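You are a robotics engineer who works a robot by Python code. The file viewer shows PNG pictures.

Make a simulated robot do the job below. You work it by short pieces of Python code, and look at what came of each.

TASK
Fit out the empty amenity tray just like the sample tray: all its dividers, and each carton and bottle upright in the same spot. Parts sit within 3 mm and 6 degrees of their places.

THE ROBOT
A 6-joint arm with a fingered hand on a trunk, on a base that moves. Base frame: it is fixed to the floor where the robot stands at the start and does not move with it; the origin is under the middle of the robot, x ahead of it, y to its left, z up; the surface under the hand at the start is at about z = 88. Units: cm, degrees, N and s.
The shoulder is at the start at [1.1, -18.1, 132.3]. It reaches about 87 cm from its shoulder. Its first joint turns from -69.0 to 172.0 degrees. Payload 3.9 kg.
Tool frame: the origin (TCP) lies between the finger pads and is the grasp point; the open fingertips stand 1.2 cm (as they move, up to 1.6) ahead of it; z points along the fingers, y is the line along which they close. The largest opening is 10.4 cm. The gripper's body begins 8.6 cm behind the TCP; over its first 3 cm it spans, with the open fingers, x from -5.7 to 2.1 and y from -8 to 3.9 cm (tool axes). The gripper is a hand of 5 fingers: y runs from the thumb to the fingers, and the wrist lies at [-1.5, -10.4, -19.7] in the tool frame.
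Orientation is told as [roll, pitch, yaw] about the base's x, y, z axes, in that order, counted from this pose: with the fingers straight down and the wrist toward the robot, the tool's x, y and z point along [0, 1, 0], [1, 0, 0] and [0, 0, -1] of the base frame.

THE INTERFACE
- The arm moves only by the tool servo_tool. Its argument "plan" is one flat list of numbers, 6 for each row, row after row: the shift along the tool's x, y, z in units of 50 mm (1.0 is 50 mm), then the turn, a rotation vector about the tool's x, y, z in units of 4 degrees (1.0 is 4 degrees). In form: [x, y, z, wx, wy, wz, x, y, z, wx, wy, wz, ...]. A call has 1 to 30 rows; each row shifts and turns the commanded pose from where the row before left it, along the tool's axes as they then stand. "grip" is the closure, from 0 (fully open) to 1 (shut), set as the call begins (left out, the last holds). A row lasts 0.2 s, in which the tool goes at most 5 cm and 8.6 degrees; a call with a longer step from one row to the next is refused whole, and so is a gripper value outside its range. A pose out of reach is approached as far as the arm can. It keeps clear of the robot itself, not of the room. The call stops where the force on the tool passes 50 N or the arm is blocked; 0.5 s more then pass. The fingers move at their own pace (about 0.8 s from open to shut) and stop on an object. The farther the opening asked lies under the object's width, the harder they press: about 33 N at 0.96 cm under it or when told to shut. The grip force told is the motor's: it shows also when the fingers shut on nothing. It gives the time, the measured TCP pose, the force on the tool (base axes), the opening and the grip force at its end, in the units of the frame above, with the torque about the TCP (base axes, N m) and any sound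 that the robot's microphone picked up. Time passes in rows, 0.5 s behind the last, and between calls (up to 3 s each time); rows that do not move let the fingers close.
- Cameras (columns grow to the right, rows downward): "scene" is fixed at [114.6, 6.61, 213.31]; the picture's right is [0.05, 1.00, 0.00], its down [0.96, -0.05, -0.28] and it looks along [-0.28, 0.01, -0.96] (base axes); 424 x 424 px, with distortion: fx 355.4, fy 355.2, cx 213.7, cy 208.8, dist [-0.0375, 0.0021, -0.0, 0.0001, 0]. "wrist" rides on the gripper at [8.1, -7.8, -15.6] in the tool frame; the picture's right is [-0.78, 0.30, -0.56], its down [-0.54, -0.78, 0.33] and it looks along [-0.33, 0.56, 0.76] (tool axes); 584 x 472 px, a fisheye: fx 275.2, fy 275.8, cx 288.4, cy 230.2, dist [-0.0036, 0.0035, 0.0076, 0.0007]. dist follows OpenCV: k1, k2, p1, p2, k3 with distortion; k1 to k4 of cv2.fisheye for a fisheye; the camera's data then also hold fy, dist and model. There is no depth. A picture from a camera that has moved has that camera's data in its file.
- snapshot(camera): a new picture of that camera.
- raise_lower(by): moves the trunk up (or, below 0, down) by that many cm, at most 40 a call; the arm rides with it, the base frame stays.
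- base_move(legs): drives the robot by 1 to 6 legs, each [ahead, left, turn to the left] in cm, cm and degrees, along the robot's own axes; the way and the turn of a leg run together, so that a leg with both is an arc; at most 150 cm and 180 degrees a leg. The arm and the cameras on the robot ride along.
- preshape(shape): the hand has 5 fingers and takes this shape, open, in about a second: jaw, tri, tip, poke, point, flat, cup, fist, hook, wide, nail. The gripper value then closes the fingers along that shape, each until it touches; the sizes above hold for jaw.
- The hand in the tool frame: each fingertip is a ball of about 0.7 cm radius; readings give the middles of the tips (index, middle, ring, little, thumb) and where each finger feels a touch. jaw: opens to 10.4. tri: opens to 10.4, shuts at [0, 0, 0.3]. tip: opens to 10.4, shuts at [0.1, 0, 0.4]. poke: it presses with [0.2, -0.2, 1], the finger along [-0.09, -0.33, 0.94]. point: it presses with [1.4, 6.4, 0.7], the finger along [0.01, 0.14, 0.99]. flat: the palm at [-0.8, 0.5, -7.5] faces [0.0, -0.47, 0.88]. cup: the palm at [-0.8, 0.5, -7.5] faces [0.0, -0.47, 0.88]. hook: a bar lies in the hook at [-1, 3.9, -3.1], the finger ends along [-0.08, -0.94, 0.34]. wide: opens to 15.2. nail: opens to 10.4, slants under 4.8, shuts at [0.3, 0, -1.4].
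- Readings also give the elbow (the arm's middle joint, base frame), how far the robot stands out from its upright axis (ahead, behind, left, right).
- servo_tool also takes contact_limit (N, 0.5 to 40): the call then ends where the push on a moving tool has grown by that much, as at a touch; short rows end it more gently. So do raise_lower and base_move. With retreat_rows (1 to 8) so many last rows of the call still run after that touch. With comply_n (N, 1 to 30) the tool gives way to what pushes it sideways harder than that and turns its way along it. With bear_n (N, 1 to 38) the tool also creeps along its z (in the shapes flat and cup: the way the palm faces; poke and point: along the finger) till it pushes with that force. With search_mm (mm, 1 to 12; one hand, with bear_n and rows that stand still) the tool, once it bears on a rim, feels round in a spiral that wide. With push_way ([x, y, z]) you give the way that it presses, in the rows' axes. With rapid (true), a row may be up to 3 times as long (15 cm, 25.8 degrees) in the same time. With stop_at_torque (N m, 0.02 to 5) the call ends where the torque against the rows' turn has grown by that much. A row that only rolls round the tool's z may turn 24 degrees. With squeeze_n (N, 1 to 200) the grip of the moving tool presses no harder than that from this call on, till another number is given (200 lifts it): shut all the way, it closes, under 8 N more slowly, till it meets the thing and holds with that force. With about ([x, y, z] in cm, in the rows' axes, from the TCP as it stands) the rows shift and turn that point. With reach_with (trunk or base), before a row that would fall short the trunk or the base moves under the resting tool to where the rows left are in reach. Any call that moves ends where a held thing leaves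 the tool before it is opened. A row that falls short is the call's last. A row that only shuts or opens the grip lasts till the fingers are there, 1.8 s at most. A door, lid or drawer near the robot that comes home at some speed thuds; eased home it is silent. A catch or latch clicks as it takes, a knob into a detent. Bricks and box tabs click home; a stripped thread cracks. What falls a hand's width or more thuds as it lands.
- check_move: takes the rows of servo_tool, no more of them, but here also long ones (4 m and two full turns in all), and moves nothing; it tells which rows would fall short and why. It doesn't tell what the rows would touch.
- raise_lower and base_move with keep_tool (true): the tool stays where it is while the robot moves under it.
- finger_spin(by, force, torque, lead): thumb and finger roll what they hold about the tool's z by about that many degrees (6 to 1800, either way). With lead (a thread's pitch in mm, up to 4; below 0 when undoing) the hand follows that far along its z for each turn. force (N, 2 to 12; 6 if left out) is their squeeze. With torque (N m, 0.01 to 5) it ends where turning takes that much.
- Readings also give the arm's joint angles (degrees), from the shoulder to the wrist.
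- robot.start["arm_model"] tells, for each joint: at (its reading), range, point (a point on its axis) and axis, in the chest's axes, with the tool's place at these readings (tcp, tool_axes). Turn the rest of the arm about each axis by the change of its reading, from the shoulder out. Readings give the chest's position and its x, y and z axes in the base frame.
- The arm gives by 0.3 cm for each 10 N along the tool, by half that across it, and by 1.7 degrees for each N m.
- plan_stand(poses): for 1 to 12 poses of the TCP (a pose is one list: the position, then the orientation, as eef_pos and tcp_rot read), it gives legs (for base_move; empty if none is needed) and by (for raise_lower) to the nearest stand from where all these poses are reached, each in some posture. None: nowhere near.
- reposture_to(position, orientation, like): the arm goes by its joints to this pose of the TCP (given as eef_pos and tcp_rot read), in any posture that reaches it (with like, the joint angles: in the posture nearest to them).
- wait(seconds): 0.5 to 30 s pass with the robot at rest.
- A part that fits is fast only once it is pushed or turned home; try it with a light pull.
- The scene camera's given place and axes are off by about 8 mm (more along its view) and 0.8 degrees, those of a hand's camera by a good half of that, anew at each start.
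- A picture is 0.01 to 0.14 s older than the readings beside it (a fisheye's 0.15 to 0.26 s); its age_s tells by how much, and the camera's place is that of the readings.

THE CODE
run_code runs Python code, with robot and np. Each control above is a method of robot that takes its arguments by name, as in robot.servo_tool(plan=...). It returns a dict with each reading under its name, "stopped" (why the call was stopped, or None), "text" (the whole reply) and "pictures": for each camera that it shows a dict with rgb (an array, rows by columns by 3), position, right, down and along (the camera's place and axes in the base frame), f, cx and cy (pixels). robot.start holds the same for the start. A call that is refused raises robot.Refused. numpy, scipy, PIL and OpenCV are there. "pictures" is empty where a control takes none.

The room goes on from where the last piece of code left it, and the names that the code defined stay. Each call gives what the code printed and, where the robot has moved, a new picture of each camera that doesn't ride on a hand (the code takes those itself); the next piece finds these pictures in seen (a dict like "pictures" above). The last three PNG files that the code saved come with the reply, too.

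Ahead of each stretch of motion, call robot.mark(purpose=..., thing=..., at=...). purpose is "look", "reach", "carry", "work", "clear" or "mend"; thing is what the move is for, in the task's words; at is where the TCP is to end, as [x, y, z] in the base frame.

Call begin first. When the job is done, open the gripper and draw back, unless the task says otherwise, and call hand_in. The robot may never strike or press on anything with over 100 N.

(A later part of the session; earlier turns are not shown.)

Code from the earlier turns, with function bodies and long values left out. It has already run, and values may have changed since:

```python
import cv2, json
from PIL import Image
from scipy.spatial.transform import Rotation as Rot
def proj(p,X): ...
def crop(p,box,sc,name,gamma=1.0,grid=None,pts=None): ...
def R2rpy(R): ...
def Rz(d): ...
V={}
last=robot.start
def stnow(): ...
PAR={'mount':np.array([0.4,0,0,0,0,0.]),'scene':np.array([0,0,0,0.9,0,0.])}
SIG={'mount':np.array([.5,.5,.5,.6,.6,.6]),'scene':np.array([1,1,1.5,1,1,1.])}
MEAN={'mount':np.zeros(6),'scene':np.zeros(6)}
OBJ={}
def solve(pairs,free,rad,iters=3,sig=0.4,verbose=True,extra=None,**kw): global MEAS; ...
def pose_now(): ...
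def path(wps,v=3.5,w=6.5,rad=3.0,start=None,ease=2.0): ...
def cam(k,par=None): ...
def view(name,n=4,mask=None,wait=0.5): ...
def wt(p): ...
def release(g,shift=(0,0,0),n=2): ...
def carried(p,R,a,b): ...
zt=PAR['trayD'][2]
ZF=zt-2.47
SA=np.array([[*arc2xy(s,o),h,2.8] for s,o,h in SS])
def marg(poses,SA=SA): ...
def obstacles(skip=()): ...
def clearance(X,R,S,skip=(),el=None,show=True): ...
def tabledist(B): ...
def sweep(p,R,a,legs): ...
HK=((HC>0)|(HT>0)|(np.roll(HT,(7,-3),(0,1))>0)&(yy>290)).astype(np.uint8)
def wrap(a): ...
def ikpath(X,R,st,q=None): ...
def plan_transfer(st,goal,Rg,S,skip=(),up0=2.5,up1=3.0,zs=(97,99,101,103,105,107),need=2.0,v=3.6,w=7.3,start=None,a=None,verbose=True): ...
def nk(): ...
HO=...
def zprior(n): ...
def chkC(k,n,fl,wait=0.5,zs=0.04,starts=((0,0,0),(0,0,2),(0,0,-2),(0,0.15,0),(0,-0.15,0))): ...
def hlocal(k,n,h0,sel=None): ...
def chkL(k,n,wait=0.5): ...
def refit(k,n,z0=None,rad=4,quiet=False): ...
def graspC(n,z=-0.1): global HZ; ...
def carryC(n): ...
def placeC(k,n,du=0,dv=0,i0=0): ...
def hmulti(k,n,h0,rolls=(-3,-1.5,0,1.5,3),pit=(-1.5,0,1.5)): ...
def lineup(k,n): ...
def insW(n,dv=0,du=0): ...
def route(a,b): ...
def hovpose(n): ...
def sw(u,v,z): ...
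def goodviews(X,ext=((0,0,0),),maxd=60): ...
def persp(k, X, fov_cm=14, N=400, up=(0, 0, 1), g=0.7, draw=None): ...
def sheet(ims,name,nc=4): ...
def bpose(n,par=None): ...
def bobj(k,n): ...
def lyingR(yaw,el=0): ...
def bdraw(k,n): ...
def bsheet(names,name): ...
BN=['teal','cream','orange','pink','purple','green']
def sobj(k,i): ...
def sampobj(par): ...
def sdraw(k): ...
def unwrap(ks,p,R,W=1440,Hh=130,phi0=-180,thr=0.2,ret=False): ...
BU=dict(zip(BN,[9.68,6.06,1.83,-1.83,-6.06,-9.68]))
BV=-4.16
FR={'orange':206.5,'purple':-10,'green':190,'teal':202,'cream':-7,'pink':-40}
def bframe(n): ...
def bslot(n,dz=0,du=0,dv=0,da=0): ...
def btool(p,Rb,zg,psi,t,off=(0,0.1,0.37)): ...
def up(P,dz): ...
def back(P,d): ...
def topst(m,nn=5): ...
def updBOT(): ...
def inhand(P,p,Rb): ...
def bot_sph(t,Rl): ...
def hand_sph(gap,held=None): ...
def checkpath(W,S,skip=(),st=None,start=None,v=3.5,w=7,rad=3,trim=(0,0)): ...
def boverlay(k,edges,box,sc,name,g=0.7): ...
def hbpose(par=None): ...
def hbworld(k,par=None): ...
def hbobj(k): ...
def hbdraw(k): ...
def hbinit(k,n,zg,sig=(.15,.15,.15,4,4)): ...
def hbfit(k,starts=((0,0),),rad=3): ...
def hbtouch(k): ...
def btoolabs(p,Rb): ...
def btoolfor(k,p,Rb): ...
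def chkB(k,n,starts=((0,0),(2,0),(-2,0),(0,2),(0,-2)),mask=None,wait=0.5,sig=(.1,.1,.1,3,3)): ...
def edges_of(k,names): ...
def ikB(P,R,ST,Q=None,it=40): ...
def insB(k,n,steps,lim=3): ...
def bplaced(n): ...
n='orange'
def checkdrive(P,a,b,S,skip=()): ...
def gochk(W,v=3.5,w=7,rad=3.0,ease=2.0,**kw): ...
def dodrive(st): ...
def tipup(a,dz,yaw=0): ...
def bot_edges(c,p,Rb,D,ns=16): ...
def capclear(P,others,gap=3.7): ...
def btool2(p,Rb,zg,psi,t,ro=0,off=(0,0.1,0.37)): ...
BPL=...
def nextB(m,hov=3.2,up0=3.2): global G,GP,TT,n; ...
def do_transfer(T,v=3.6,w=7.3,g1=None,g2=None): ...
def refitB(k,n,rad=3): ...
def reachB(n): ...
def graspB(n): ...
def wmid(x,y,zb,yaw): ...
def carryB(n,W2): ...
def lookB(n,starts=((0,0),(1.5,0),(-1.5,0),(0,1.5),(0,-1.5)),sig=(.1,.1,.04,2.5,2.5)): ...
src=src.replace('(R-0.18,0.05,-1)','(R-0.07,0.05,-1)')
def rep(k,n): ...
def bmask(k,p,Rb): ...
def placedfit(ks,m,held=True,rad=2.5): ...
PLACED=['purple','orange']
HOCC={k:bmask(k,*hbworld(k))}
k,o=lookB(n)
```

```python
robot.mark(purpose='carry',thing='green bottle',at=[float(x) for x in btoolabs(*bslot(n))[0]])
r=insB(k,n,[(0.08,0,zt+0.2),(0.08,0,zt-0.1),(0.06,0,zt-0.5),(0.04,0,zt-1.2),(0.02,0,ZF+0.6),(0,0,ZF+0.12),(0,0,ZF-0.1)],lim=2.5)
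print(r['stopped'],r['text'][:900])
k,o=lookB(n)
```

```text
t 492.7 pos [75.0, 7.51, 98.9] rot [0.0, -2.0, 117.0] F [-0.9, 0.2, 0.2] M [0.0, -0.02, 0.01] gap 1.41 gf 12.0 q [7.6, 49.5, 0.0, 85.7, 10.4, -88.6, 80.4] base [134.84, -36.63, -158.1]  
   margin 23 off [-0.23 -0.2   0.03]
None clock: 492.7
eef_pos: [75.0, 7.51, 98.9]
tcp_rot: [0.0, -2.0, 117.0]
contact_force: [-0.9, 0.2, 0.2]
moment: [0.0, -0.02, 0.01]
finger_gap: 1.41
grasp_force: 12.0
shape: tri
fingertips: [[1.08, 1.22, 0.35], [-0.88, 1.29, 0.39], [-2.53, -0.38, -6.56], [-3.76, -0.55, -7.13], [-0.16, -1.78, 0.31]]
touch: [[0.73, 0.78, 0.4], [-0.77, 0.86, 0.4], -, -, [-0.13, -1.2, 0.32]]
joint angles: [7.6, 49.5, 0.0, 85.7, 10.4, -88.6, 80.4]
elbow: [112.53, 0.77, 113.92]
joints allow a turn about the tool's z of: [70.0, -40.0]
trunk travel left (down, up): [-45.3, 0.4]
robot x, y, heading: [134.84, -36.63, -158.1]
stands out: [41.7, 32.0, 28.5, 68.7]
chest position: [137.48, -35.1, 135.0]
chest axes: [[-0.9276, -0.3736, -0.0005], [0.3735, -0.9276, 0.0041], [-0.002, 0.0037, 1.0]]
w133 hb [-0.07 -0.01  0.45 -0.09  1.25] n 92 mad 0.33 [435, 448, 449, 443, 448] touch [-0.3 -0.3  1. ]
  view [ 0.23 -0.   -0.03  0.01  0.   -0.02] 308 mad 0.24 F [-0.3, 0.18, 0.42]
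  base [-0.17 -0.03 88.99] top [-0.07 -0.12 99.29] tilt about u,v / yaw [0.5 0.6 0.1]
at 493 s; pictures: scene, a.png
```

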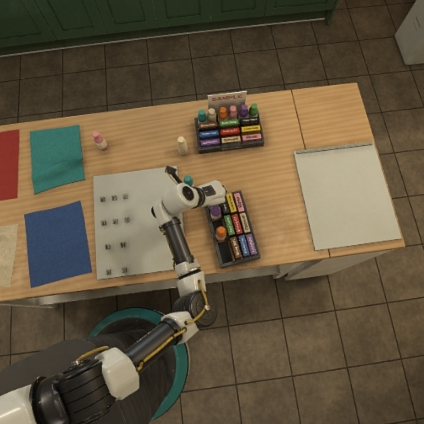

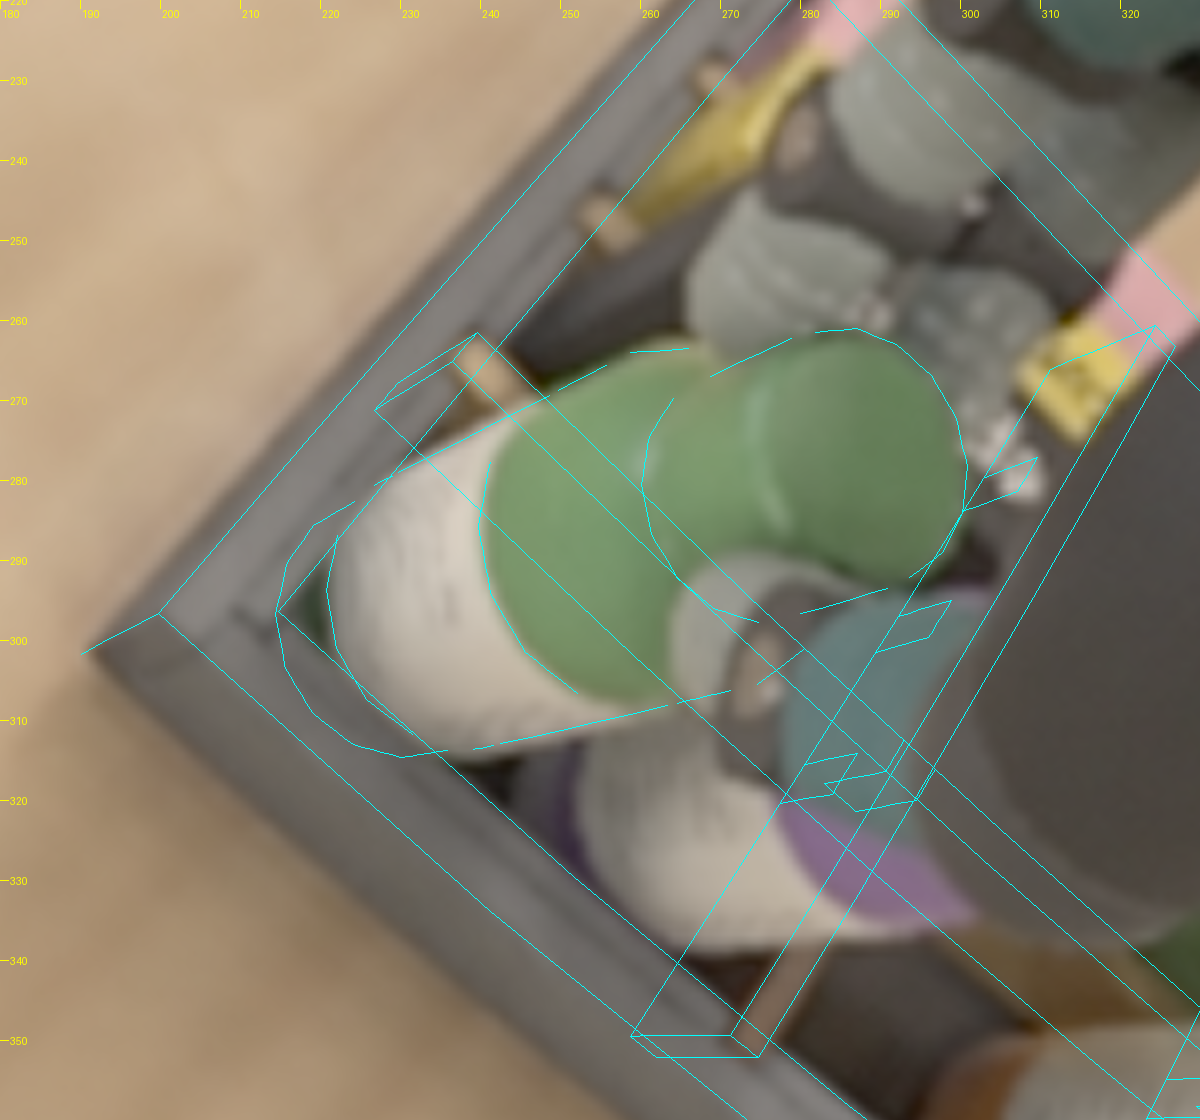

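```python
robot.mark(purpose='clear',thing='green bottle',at=[float(x) for x in pose_now()[0]+[0,0,3.2]])
release(0.62);bplaced(n);PLACED.append(n)
k=nk();view(k,mask=HO)
boverlay(k,bdraw(k,'green')+bdraw(k,'purple')+edges_of(k,['tray']),(180,220,330,360),7,'a.png',g=0.55)
print(PLACED)
nextB('pink')
```

```text
t 494.9 pos [75.01, 7.51, 98.87] rot [0.0, -2.0, 117.0] F [0.0, -0.3, -1.1] M [-0.01, 0.0, -0.01] gap 4.01 gf 0.0 q [7.6, 49.4, 0.0, 85.7, 10.4, -88.5, 80.4] base [134.84, -36.63, -158.1]  
   touch None
['purple', 'orange', 'green']
   transfer z,t,fw,margin,clear,rows (102, 0.6, 0, 24, 1.5, 6, 5) legs [[-2.0, -3.0, 44.0]]
[(array([ 75. ,   7.6, 102.1]), array([ -0.,  -2., 117.])), (array([ 73.6,  16.7, 102. ]), array([  0.,   0., 104.])), (array([ 48.3, -33.6, 101.8]), array([ 10.,  -4., 139.])), (array([ 48.3, -33.6, 101. ]), array([ 10.,  -4., 139.]))]
at 495 s; pictures: scene, a.png
```

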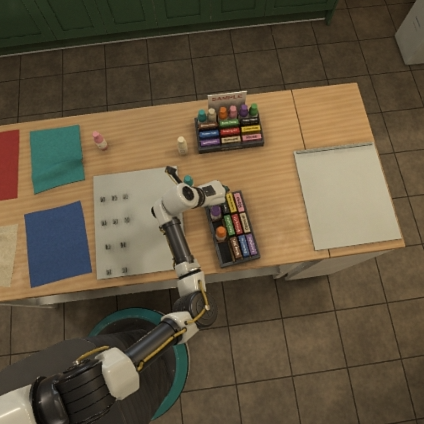

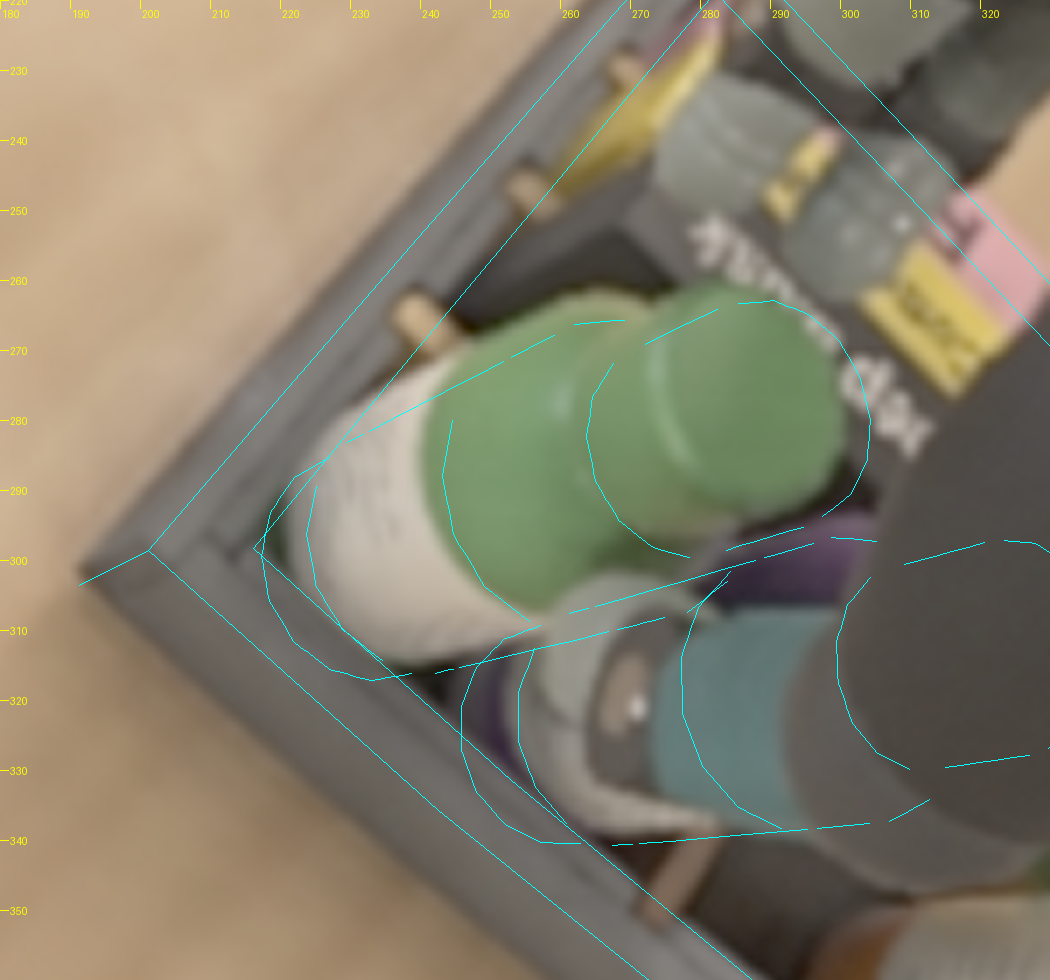

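```python
placedfit([k],'green')
```

```text
   green [-0.31 -0.07 89.06] tilt [-0.1 -0.1] n 46 mad 0.74
at 495 s; pictures: none, as the robot has not moved
```

```python
PAR['b_green'][:3]=bslot('green',du=-0.15,dv=-0.05)[0];updBOT()
ok=reachB(n);print(ok)
```

```text
t 497.1 pos [73.56, 16.81, 101.85] rot [-0.2, 0.3, 103.9] F [0.3, 0.6, -0.5] M [-0.02, 0.04, -0.02] gap 4.01 gf 0.0 q [21.6, 52.9, 0.0, 64.7, 12.1, -87.4, 77.2] base [134.84, -36.63, -158.1]  
   rows 6 margin 24 off [-0.01  0.09 -0.15] [-0.24 -0.27 -0.04]
t 499.7 pos [53.13, -36.75, 101.94] rot [-0.3, 0.1, 147.6] F [-0.5, 0.2, 0.7] M [0.01, 0.0, 0.0] gap 4.01 gf 0.1 q [21.4, 53.0, 0.0, 64.9, 12.1, -87.4, 77.4] base [134.23, -33.35, -114.3]  
t 501.4 pos [48.31, -33.62, 101.01] rot [10.1, -3.6, 139.3] F [-0.3, 0.0, -0.8] M [0.0, -0.04, 0.01] gap 4.31 gf 0.1 q [21.0, 54.5, 0.0, 55.7, 9.8, -74.4, 88.1] base [134.23, -33.35, -114.4]  
   rows 5 margin 24 off [-0.02 -0.   -0.01] [-0.05  0.01  0.  ]
   pink [ 48.15 -33.6   88.12   0.07   0.07] d [-0.08  0.02  0.11  0.29  0.29] n 70 mad 0.36
True
at 502 s; pictures: scene, a.png, b.png
```

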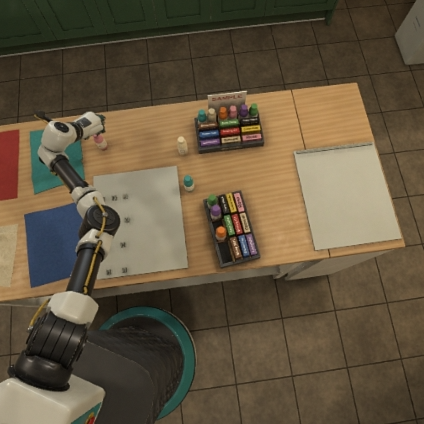

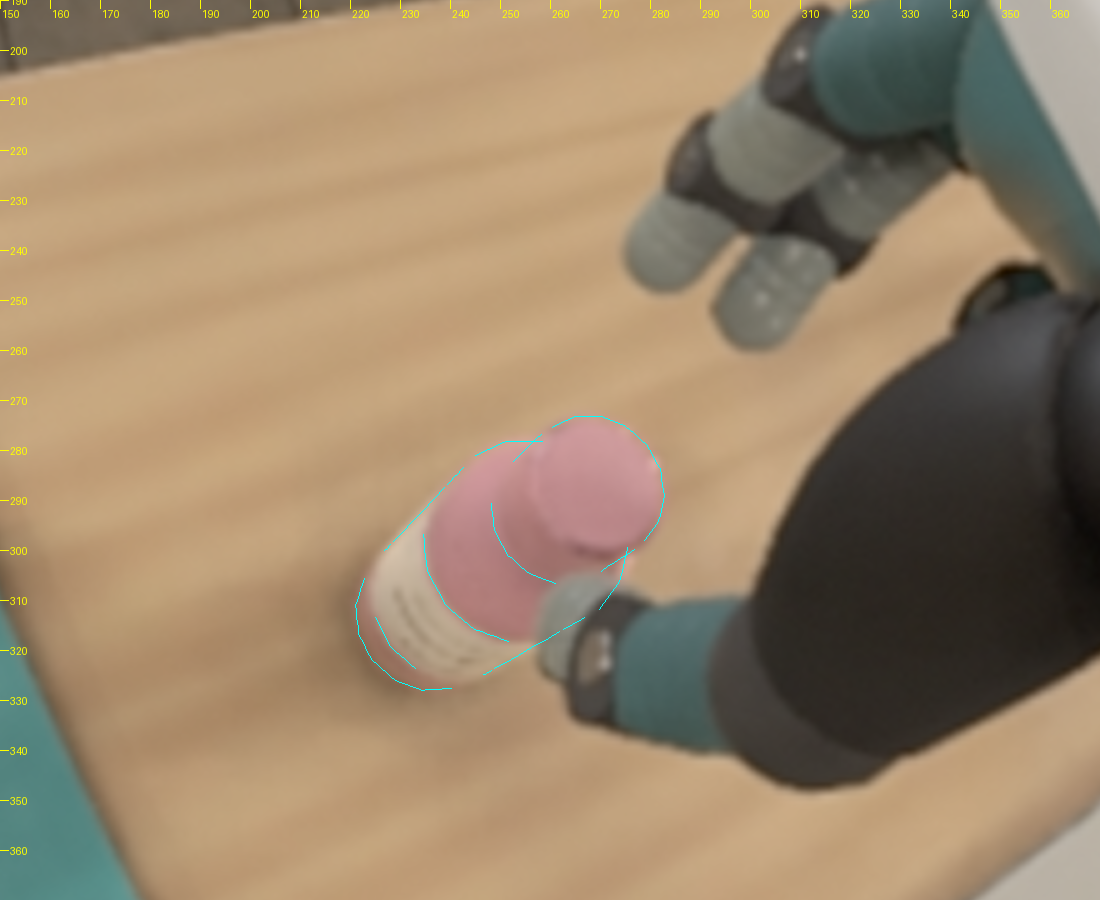

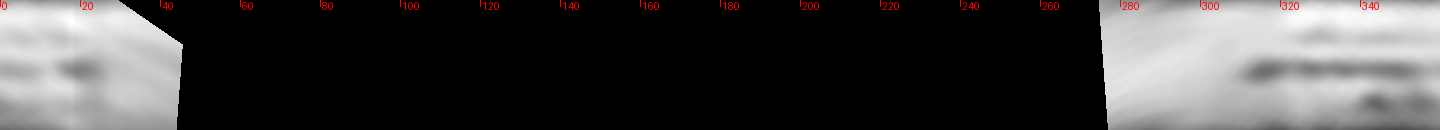

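```python
print(FR,k)
im=unwrap([k],*bframe(n),phi0=-180,thr=0.1);im.save('b.png')
crop(k,(210,285,275,335),16,'a.png') if False else None
```

```text
{'orange': np.float64(101.58368982171075), 'purple': np.float64(101.58368982171075), 'green': np.float64(101.58368982171075), 'teal': 202, 'cream': -7, 'pink': -50} w134
(p, box, sc, name, gamma=1.0, grid=None, pts=None)
at 502 s; pictures: b.png
```

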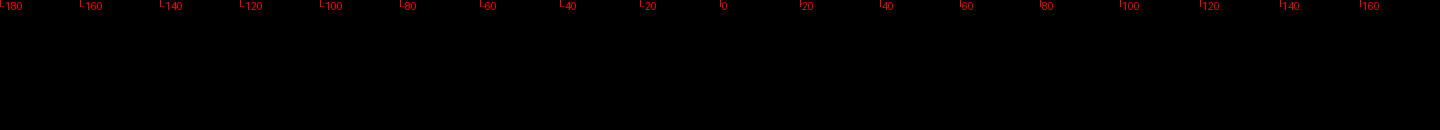

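```python
print(list(V.keys())[-4:],[x for x in PAR if 'pink' in x])
k=list(V.keys())[-1]
im=unwrap([k],*bframe(n),phi0=-180,thr=0.1)
# all views that saw the pink bottle from near
ks=[kk for kk in V if kk.startswith('w') and np.linalg.norm(cam(kk)['position']-bpose('pink')[0])<55]
print(ks)
ims=[im]
for kk in ks[:-1][:8]:
    try:
        uv=proj(cam(kk),(bpose('pink')[0]+[0,0,4])[None])[0]
        if 0<uv[0]<584 and 0<uv[1]<472: ims.append(unwrap([kk],*bframe(n),phi0=-180,thr=0.1));print(kk,uv.round(),np.linalg.norm(cam(kk)['position']-bpose('pink')[0]).round())
    except Exception as e: print(kk,e)
S_=Image.new('RGB',(1440,135*len(ims)))
for i,x in enumerate(ims): S_.paste(x,(0,135*i))
S_.save('b.png')
Image.fromarray(V[k]['rgb'][285:335,210:275]).resize((65*14,50*14),Image.BICUBIC).save('a.png')
```

```text
['w132', 'w133', 'w134', 'w135'] ['pink', 'P_pink', 'b_pink']
['w0', 'w1', 'w2', 'w12', 'w13', 'w22', 'w28', 'w33', 'w34', 'w42', 'w51', 'w52', 'w53', 'w57', 'w58', 'w59', 'w60', 'w61', 'w77', 'w78', 'w79', 'w80', 'w98', 'w99', 'w100', 'w101', 'w102', 'w103', 'w104', 'w105', 'w109', 'w110', 'w111', 'w112', 'w118', 'w119', 'w121', 'w122', 'w123', 'w128', 'w129', 'w130', 'w131', 'w132', 'w133', 'w134', 'w135']
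w0 [218. 292.] 36.0
w1 [137. 385.] 39.0
w12 [425. 376.] 42.0
w13 [458. 372.] 40.0
w22 [439. 335.] 43.0
w28 [440. 305.] 44.0
Traceback (most recent call last):
  File "code196", line 16, in <module>
    Image.fromarray(V[k]['rgb'][285:335,210:275]).resize((65*14,50*14),Image.BICUBIC).save('a.png')
    ~~~~~~~~~~~~~~~^^^^^^^^^^^^^^^^^^^^^^^^^^^^^^
TypeError: Cannot handle this data type: (1, 1, 3), <f8
at 502 s; pictures: b.png
```

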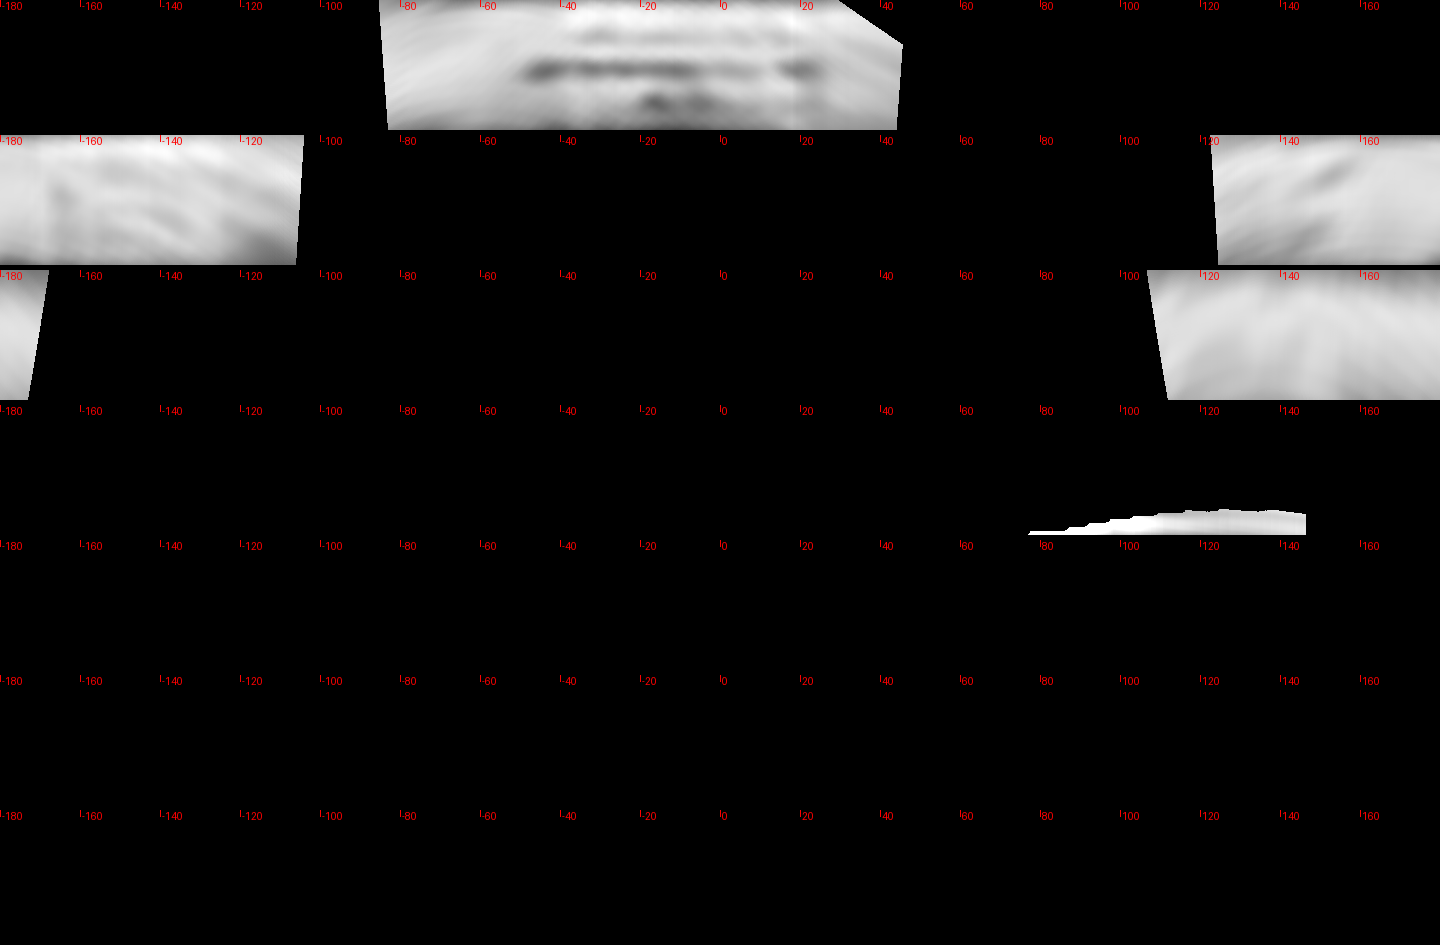

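```python
for psi in (190,196,202.5):
  for t,ro in((10,-4),(8,-2),(10,0),(6,0)):
    Pp=btool2(*bslot('pink'),9.45,psi,t,ro);Ph=(Pp[0]+[0,0,11],Pp[1])
    m=marg([Pp,Ph])
    print(psi,t,ro,'cap',round(capclear(Pp,['purple','orange','green']),2),round(capclear(Pp,['purple','orange','green'],2.4),2),topst(m,3))
print(BU)
```

```text
190 10 -4 cap 1.41 1.07 [([126, 67, 274], 31), ([130, 67, 274], 29), ([126, 71, 280], 28)]
190 8 -2 cap 1.39 1.06 [([126, 71, 280], 29), ([127, 59, 268], 29), ([126, 67, 274], 29)]
190 10 0 cap 1.38 1.05 [([126, 71, 280], 29), ([127, 59, 268], 26), ([131, 63, 274], 26)]
190 6 0 cap 1.38 1.04 [([126, 71, 280], 30), ([127, 59, 268], 28), ([131, 59, 268], 27)]
196 10 -4 cap 1.13 0.85 [([127, 59, 268], 29), ([128, 47, 256], 28), ([126, 71, 280], 27)]
196 8 -2 cap 1.11 0.84 [([126, 71, 280], 29), ([127, 59, 268], 27), ([126, 67, 274], 26)]
196 10 0 cap 1.11 0.83 [([127, 63, 274], 26), ([129, 39, 250], 25), ([130, 67, 280], 24)]
196 6 0 cap 1.1 0.82 [([126, 71, 280], 27), ([127, 63, 274], 27), ([131, 63, 274], 27)]
202.5 10 -4 cap 0.83 0.62 [([127, 63, 274], 27), ([129, 39, 250], 24), ([127, 59, 268], 24)]
202.5 8 -2 cap 0.81 0.6 [([127, 63, 274], 26), ([129, 39, 250], 25), ([131, 63, 274], 23)]
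202.5 10 0 cap 0.8 0.6 [([126, 67, 280], 24), ([128, 43, 256], 22), ([126, 71, 286], 22)]
202.5 6 0 cap 0.79 0.59 [([130, 67, 280], 25), ([127, 63, 274], 25), ([126, 67, 280], 24)]
{'teal': 9.68, 'cream': 6.06, 'orange': 1.83, 'pink': -1.83, 'purple': -6.06, 'green': -9.68}
at 502 s; pictures: none, as the robot has not moved
```

```python
FR['pink']=-62.5
st0=stnow()
for psi in (190,193,196):
    Gp=btool2(*bframe('pink'),9.45,psi,10,-4);Pp=btool2(*bslot('pink'),9.45,psi,10,-4);Ph=(Pp[0]+[0,0,11],Pp[1])
    print(psi,'pick',ikpath(np.array([Gp[0],Gp[0]+[0,0,4]]),np.array([Gp[1]]*2),st0)[1].round(0),'place',ikpath(np.array([Pp[0],Ph[0]]),np.array([Pp[1]]*2),np.array([134,-3,214.]))[1].round(0))
    m=marg([Pp,Ph]);ii=np.where(m>14)[0];d=np.linalg.norm(SA[ii,:2]-st0[:2],axis=1)+0.5*np.abs(wrap(SA[ii,2]-st0[2]));print([(SA[i,:3].round().tolist(),int(m[i])) for i in ii[np.argsort(d)[:6]]])
```

```text
Traceback (most recent call last):
  File "code199", line 5, in <module>
    print(psi,'pick',ikpath(np.array([Gp[0],Gp[0]+[0,0,4]]),np.array([Gp[1]]*2),st0)[1].round(0),'place',ikpath(np.array([Pp[0],Ph[0]]),np.array([Pp[1]]*2),np.array([134,-3,214.]))[1].round(0))
                                                                                                         ~~~~~~^^^^^^^^^^^^^^^^^^^^^^^^^^^^^^^^^^^^^^^^^^^^^^^^^^^^^^^^^^^^^^^^^^^^^
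  File "code87", line 5, in ikpath
    off=Rz(st[2])@np.array([0,0.4,0.25]);Q,mg,el=ikB(X+off,R,st,None,it=30)
                                                 ~~~^^^^^^^^^^^^^^^^^^^^^^^
  File "code168", line 4, in ikB
    Q,mg,el=_ikB(P,R,ST,Q,it);return Q,np.minimum(mg,Q[:,1]+9+0.6*np.clip(Q[:,0]-20,0,None)),el
            ~~~~^^^^^^^^^^^^^
  File "code7", line 18, in ikB
    N=max(len(ST),len(P),len(R));ST=np.broadcast_to(ST,(N,4));P=np.broadcast_to(P,(N,3));R=np.broadcast_to(R,(N,3,3))
                                    ~~~~~~~~~~~~~~~^^^^^^^^^^
ValueError: operands could not be broadcast together with remapped shapes [original->remapped]: (1,3)  and requested shape (2,4)
at 502 s; pictures: none, as the robot has not moved
```

```python
print(st0,BPL['pink'])
for psi in (190,193,196):
    Gp=btool2(*bframe('pink'),9.45,psi,10,-4);Pp=btool2(*bslot('pink'),9.45,psi,10,-4);Ph=(Pp[0]+[0,0,11],Pp[1])
    print(psi,'pick',ikpath(np.array([Gp[0],Gp[0]+[0,0,4]]),np.array([Gp[1]]*2),st0)[1].round(0),'place',ikpath(np.array([Pp[0],Ph[0]]),np.array([Pp[1]]*2),np.array([134,-3,214.,st0[3]]))[1].round(0))
    m=marg([Pp,Ph]);ii=np.where(m>14)[0];d=np.linalg.norm(SA[ii,:2]-st0[:2],axis=1)+0.5*np.abs(wrap(SA[ii,2]-st0[2]));print([(SA[i,:3].round().tolist(),int(m[i])) for i in ii[np.argsort(d)[:6]]])
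```

```text
[ 134.23  -33.35 -114.4     2.76] ((9.45, 190, 10, -4), [134.4, -33, 246, 2.8], [134, -3, 214, 2.8])
190 pick [15. 23.] place [21.  8.]
[([131.0, 3.0, 214.0], 17), ([135.0, 7.0, 220.0], 17), ([146.0, 12.0, 232.0], 14), ([140.0, 12.0, 226.0], 17), ([131.0, 11.0, 220.0], 20), ([135.0, 11.0, 220.0], 14)]
193 pick [19. 27.] place [18. 11.]
[([131.0, 3.0, 214.0], 16), ([135.0, 7.0, 220.0], 16), ([131.0, 11.0, 220.0], 20), ([145.0, 20.0, 238.0], 16), ([134.0, 15.0, 226.0], 20), ([139.0, 20.0, 232.0], 17)]
196 pick [22. 28.] place [14. 13.]
[([140.0, 8.0, 226.0], 14), ([139.0, 16.0, 232.0], 15), ([131.0, 11.0, 220.0], 16), ([130.0, 15.0, 226.0], 16), ([134.0, 15.0, 226.0], 16), ([134.0, 19.0, 232.0], 16)]
at 502 s; pictures: none, as the robot has not moved
```

```python
stP=np.array([131.5,11,221,2.76])
for psi in (205,210,215):
    Gc=btool2(*bframe('cream'),9.45,psi,0,0);Pc=btool2(*bslot('cream'),9.45,psi,0,0)
    print(psi,ikpath(np.array([Gc[0],Gc[0]+[0,0,5],Pc[0],Pc[0]+[0,0,5]]),np.array([Gc[1]]*2+[Pc[1]]*2),stP)[1].round(0))
Pp=btool2(*bslot('pink'),9.45,193,10,-4);print(ikpath(np.array([Pp[0],Pp[0]+[0,0,11]]),np.array([Pp[1]]*2),stP)[1].round(0), tabledist(stP[None,:3]))
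BPL['pink']=((9.45,193,10,-4),BPL['pink'][1],list(stP))
robot.mark(purpose='reach',thing='pink bottle',at=[float(x) for x in btool2(*bframe(n),*BPL[n][0])[0]])
graspB(n)
```

```text
205 [-50. -50. -50. -50.]
210 [-50. -50. -50. -50.]
215 [-50. -50. -50. -50.]
[22. 21.] [32.71]
t 503.9 pos [48.38, -33.8, 97.98] rot [9.9, -4.2, 129.8] F [0.0, 0.3, -0.9] M [0.02, -0.02, -0.03] gap 4.31 gf 0.1 q [31.4, 47.7, 0.0, 41.3, -2.2, -73.0, 93.4] base [134.23, -33.35, -114.4]  
   rows 5 margin 19 off [ 0.09 -0.13  0.05] [ 0.21  0.   -0.01]
   pink [ 48.17 -33.66  88.11   0.1    0.2 ] d [ 0.03 -0.06 -0.01  0.03  0.13] n 91 mad 0.32
axis point in tool [-0.    0.18  0.42]
t 505.9 pos [48.38, -33.87, 98.02] rot [9.9, -4.2, 129.8] F [-0.6, 0.2, 0.0] M [-0.01, 0.02, 0.02] gap 1.83 gf 8.3 q [31.4, 47.7, 0.0, 41.3, -2.2, -73.0, 93.4] base [134.23, -33.35, -114.4]  
   tips [[0.89, 1.37, 0.38], [-0.84, 1.42, 0.45], [-2.48, -0.7, -5.48], [-3.61, -0.8, -6.21], [0.02, -2.12, 0.25]] ['touch: [-, [-0.56, 0.89, 0.49], -, -, [-0.12, -1.38, 0.28]]']
w137 hb [-0.02 -0.06  0.43 -0.59  0.61] n 87 mad 0.20 [592, 593, 592, 269, 592] touch [0.6 1.7 1.5]
at 506 s; pictures: scene, a.png
```

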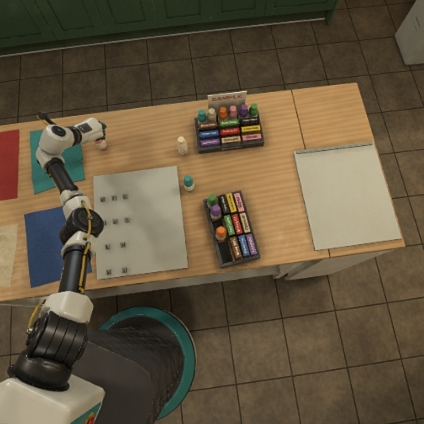

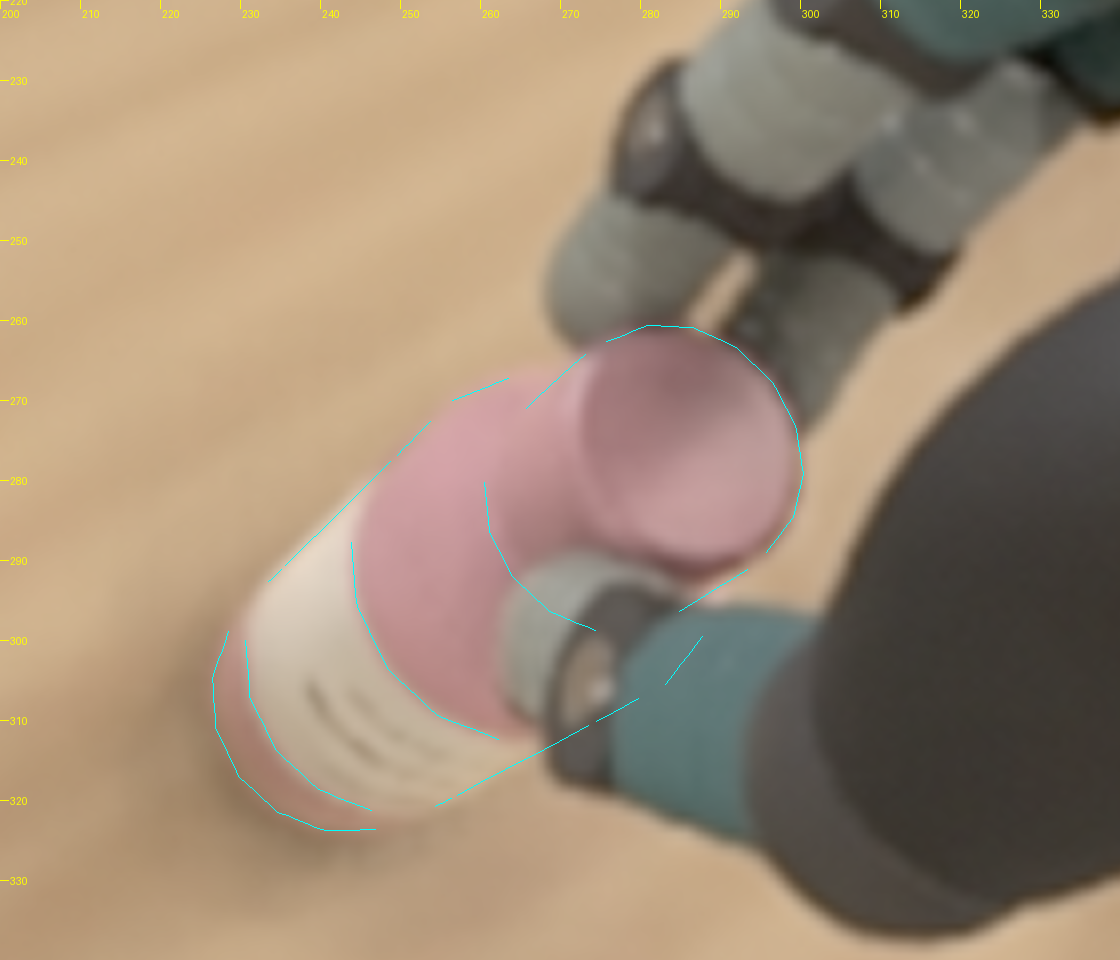

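```python
for psi in (205,210,215):
    Gc=btool2(*bframe('cream'),9.45,psi,0,0);Pc=btool2(*bslot('cream'),9.45,psi,0,0)
    print(psi,[ikpath(np.array([X[0],X[0]+[0,0,5]]),np.array([X[1]]*2),stP)[1].round(0) for X in (Gc,Pc)])
Sh=hand_sph(2.4,bot_sph(*hbpose()))
goal=btoolabs(*bslot(n,dz=100.2-ZF,du=-0.2))
print(goal[0],R2rpy(goal[1]))
for need in (1.0,0.6):
    try:
        TT=plan_transfer(stP,goal[0],goal[1],Sh,skip=('b_pink',),up0=2.5,up1=0.6,zs=(104,106,108,110,111,112),need=need)
        print([(p.round(1),R2rpy(R).round(0)) for p,R in TT[1]+TT[3]]);break
    except Exception as e: print(e)
```

```text
205 [array([ 6., 17.]), array([17.,  5.])]
210 [array([ 6., 17.]), array([18., 12.])]
215 [array([ 5., 17.]), array([19., 16.])]
[ 82.83   9.2  110.08] [  9.33  -3.21 -66.08]
no transfer
no transfer
at 506 s; pictures: none, as the robot has not moved
```

```python
print(obstacles(('b_pink',)).keys())
print({k_:np.round(v_,1).tolist() for k_,v_ in obstacles(('b_pink',)).items()})
a=stnow();P0=pose_now();gb=carried(*goal,stP,a);print(gb[0],R2rpy(gb[1]),R2rpy(P0[1]))
print(route(a,stP))
```

```text
dict_keys(['tray', 'samp', 'table', 'mat2', 'sign', 'green', 'red', 'yellow', 'purple', 'pink', 'brown', 'blue', 'cream', 'black', 'b_teal', 'b_green', 'b_cream', 'b_purple', 'b_orange'])
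{'tray': [84.0, 13.7, 11.6, 25.2, 14.2, 91.5], 'samp': [45.5, 15.4, -85.4, 25.2, 14.2, 99.6], 'table': [65.0, 0.0, 4.6, 69.0, 150.0, 88.3], 'mat2': [72.4, 57.3, 4.6, 39.0, 32.0, 89.3], 'sign': [38.6, 14.8, -85.4, 15.0, 1.2, 105.5], 'green': [84.1, 13.1, 191.6, 6.9, 2.0, 95.7], 'red': [83.6, 15.8, 191.6, 6.9, 2.0, 94.3], 'yellow': [75.9, 14.3, 191.6, 6.9, 2.0, 94.3], 'purple': [90.7, 20.2, 191.6, 6.9, 2.0, 92.9], 'pink': [75.2, 17.1, 193.0, 6.9, 2.0, 92.9], 'brown': [91.8, 14.7, 191.6, 6.9, 2.0, 95.7], 'blue': [91.3, 17.4, 191.6, 6.9, 2.0, 94.3], 'cream': [83.0, 18.6, 191.6, 6.9, 2.0, 92.9], 'black': [76.4, 11.5, 191.6, 6.9, 2.0, 95.7], 'b_teal': [67.3, -0.6, 11.6, 3.3, 3.3, 98.4], 'b_green': [75.2, 7.6, 11.6, 3.3, 3.3, 99.4], 'b_cream': [52.2, -2.5, 11.6, 3.3, 3.3, 98.4], 'b_purple': [79.1, 8.5, 11.6, 3.3, 3.3, 99.4], 'b_orange': [86.6, 10.0, 11.6, 3.3, 3.3, 99.4]}
[ 90.73 -55.25 110.08] [  9.33  -3.21 -41.48] [  9.88  -4.12 129.79]
[[-20.170989471567665, -10.01463602643635, -12.300000000000011], [-13.142384299900815, -18.14312494877268, -12.299999999999955]]
at 506 s; pictures: none, as the robot has not moved
```

```python
skip=('b_pink',)
legs=route(a,stP);y0=FR['pink'];y1=PAR['tray'][2]+90   # label yaw at the start and at the slot
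pb=bpose('pink')[0];ps=bslot(n,du=-0.2)[0]
gbb=carried(ps,np.eye(3),stP,a)[0];dh=wrap(stP[2]-a[2])
res=[]
for t in(0.4,0.6,0.8,1.0):
  for ty in(0.3,0.5,0.7,0.85,1.0):
    for zb in(100.5,):
      for fw in(0,8,16):
        c=pb+t*(gbb-pb)+Rz(a[2])@[fw,0,0];yc=y0+ty*(y1-dh-y0)
        m1=(pb+c)/2
        W1=[(P0[0]+[0,0,2.5],P0[1]),wmid(m1[0],m1[1],96,(y0+yc)/2),wmid(c[0],c[1],zb,yc)]
        r1,X1,R1=path(W1,3.6,7.3,3,start=P0);Q,mg,el=ikpath(X1,R1,a);m=mg.min()
        if m<5: continue
        cl=clearance(X1[3:],R1[3:],Sh,skip,el[3:],False)
        Xs,Rs_,B=sweep(*W1[-1],a[:3],legs);els=np.array([carried(el[-1],np.eye(3),a,b)[0] for b in B]);cl2=clearance(Xs,Rs_,Sh,skip,els,False)
        s2=carried(*W1[-1],a,stP);c2=carried(np.r_[c[:2],zb],np.eye(3),a,stP)[0];m2=(c2+ps)/2
        W2=[wmid(m2[0],m2[1],zb,(yc+dh+y1)/2),wmid(ps[0],ps[1],100.3,y1)]
        r2,X2,R2=path(W2,3.6,7.3,3,start=s2);Q,mg,el=ikpath(X2,R2,stP);mm=mg.min();cl3=clearance(X2,R2,Sh,skip,el,False)
        res.append((len(r1)+len(r2),t,ty,fw,round(m),round(mm),cl,cl2,cl3,c2[:2].round().tolist()))
for x in sorted(res): print(x)
```

```text
(31, 0.4, 0.5, 16, 19, 7, 4.1, 0.9, 0.9, [53.0, 21.0])
(31, 0.6, 0.5, 16, 19, 11, 4.1, 4.3, 0.9, [59.0, 14.0])
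(31, 0.6, 0.7, 16, 5, 20, 3.6, 4.3, 0.9, [59.0, 14.0])
(31, 0.8, 0.5, 16, 21, 16, 4.1, 2.1, 0.9, [65.0, 6.0])
(31, 1.0, 0.7, 16, 9, 20, 3.6, 2.1, 0.9, [71.0, -1.0])
(32, 0.4, 0.3, 16, 21, -99, 5.2, 0.9, 0.9, [53.0, 21.0])
(32, 0.4, 0.7, 16, 8, 17, 3.6, 0.9, 0.9, [53.0, 21.0])
(32, 1.0, 0.5, 16, 18, 18, 4.0, 2.1, 0.9, [71.0, -1.0])
(33, 0.6, 0.3, 8, 17, -99, 4.9, 2.1, 0.9, [65.0, 19.0])
(34, 0.6, 0.3, 16, 21, -99, 4.7, 4.3, 0.9, [59.0, 14.0])
(35, 0.8, 0.3, 8, 7, -99, 4.6, 1.3, 0.9, [71.0, 11.0])
(36, 0.8, 0.3, 16, 15, 8, 4.4, 2.1, 0.9, [65.0, 6.0])
(38, 1.0, 0.3, 8, 5, -99, 4.1, 1.3, 0.9, [77.0, 4.0])
(38, 1.0, 0.3, 16, 11, 14, 4.1, 2.1, 0.9, [71.0, -1.0])
at 506 s; pictures: none, as the robot has not moved
```

```python
t,ty,fw,zb=0.8,0.5,16,101.0
c=pb+t*(gbb-pb)+Rz(a[2])@[fw,0,0];yc=y0+ty*(y1-dh-y0);m1=(pb+c)/2
W1=[(P0[0]+[0,0,2.5],P0[1]),wmid(m1[0],m1[1],96,(y0+yc)/2),wmid(c[0],c[1],zb,yc)]
robot.mark(purpose='carry',thing='pink bottle',at=[float(x) for x in btoolabs(*bslot(n))[0]])
gochk(W1,v=3.4,w=7.3)
print(last['finger_gap'],last['grasp_force']);assert 1.2<last['finger_gap']<2.4
dodrive(stP)
c2=pose_now()[0];m2=(c2+ps)/2
W2=[wmid(m2[0],m2[1],zb,(yc+dh+y1)/2),wmid(ps[0],ps[1],100.3,y1)]
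print(checkpath(W2,Sh,skip))
k,o=carryB(n,W2)
```

```text
t 510.1 pos [75.64, -65.29, 110.91] rot [9.4, -3.2, -135.7] F [0.3, 0.1, -0.2] M [-0.04, -0.02, 0.0] gap 1.68 gf 12.1 q [25.8, 34.8, 0.0, 105.0, 26.8, -88.5, 30.6] base [134.23, -33.35, -114.4]  
   rows 16 margin 21 off [0.09 0.16 0.03] [-0.04 -0.05  0.13]
1.68 12.1
t 514.7 pos [64.67, 6.25, 111.01] rot [9.6, -3.3, -160.4] F [0.4, 0.1, -1.0] M [0.02, 0.0, 0.03] gap 1.61 gf 11.7 q [25.7, 34.8, 0.0, 105.1, 26.8, -88.4, 30.7] base [131.66, 10.88, -138.8]  
   rows 16 margin 15.0 q2max 65.0 elbow z 112.0
   clear [(0.9, 'b_purple', 14, 24), (1.0, 'b_orange', 15, 28), (1.3, 'b_green', 10, 24)]
0.9
t 518.9 pos [82.83, 9.04, 110.15] rot [9.4, -3.1, -66.0] F [0.7, -0.8, -0.4] M [-0.02, -0.03, -0.01] gap 1.57 gf 12.0 q [17.5, 57.3, 0.0, 112.3, 101.6, -95.4, -37.7] base [131.66, 10.87, -138.8]  
   rows 16 margin 15 off [ 0.   -0.16 -0.03] [ 0.12 -0.02  0.09]
w138 hb [-0.06 -0.08  0.43 -1.81  1.13] n 84 mad 0.18 [619, 344, 620, 619, 619] touch [1.7 0.5 1.2]
  view [-0.   -0.02 -0.02 -0.03 -0.04 -0.07] 324 mad 0.30 F [0.2, -0.11, -0.92]
  base [ -0.14  -0.15 100.25] top [ -0.37  -0.06 110.54] tilt about u,v / yaw [-0.5 -1.2  0. ]
at 519 s; pictures: scene, a.png
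```

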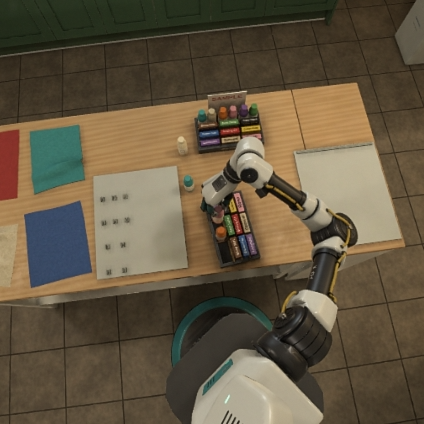

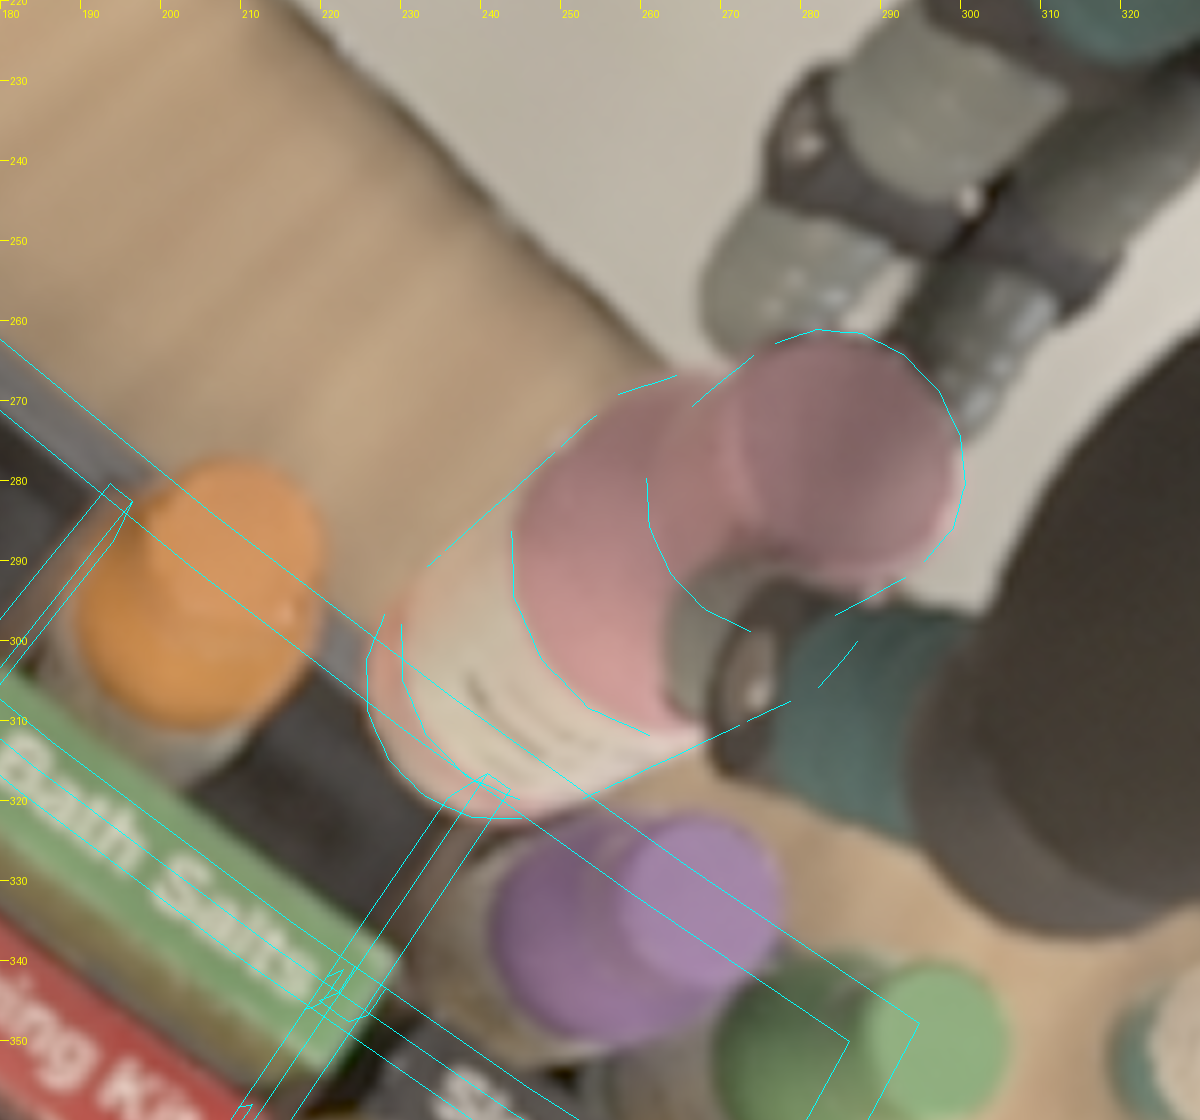

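```python
HOCC[k]=bmask(k,*hbworld(k))
for m in ('orange','purple','green'): placedfit([k],m)
updBOT()
r=insB(k,n,[(-0.17,-0.1,99.0),(-0.17,-0.1,96),(-0.12,-0.05,93.5),(0,0,zt+0.45)],lim=2.5);print(r['stopped'])
k,o=lookB(n)
```

```text
orange [-0.07 -0.01 89.05] tilt [0.  0.1] n 28 mad 0.29
   purple [ 0.1   0.12 89.05] tilt [ 0. -0.] n 34 mad 0.35
   green [-0.23 -0.07 89.05] tilt [0.  0.2] n 39 mad 0.35
t 523.1 pos [83.08, 9.31, 101.87] rot [8.3, -2.6, -66.0] F [-1.4, 0.7, -0.7] M [-0.02, 0.0, -0.02] gap 1.57 gf 12.0 q [9.2, 50.8, 0.0, 109.8, 91.5, -92.2, -46.2] base [131.66, 10.87, -138.8]  
   margin 22 off [ 0.01  0.05 -0.01]
None
w139 hb [-0.07 -0.07  0.43 -2.17  0.68] n 77 mad 0.23 [483, 434, 483, 480, 477] touch [1.2 0.9 2.5]
  view [-0.02 -0.03 -0.06 -0.01 -0.05 -0.  ] 394 mad 0.35 F [0.16, 0.34, -0.86]
  base [ 0.05  0.11 91.95] top [ -0.02   0.06 102.25] tilt about u,v / yaw [ 0.3 -0.4  0. ]
at 524 s; pictures: scene, a.png
```

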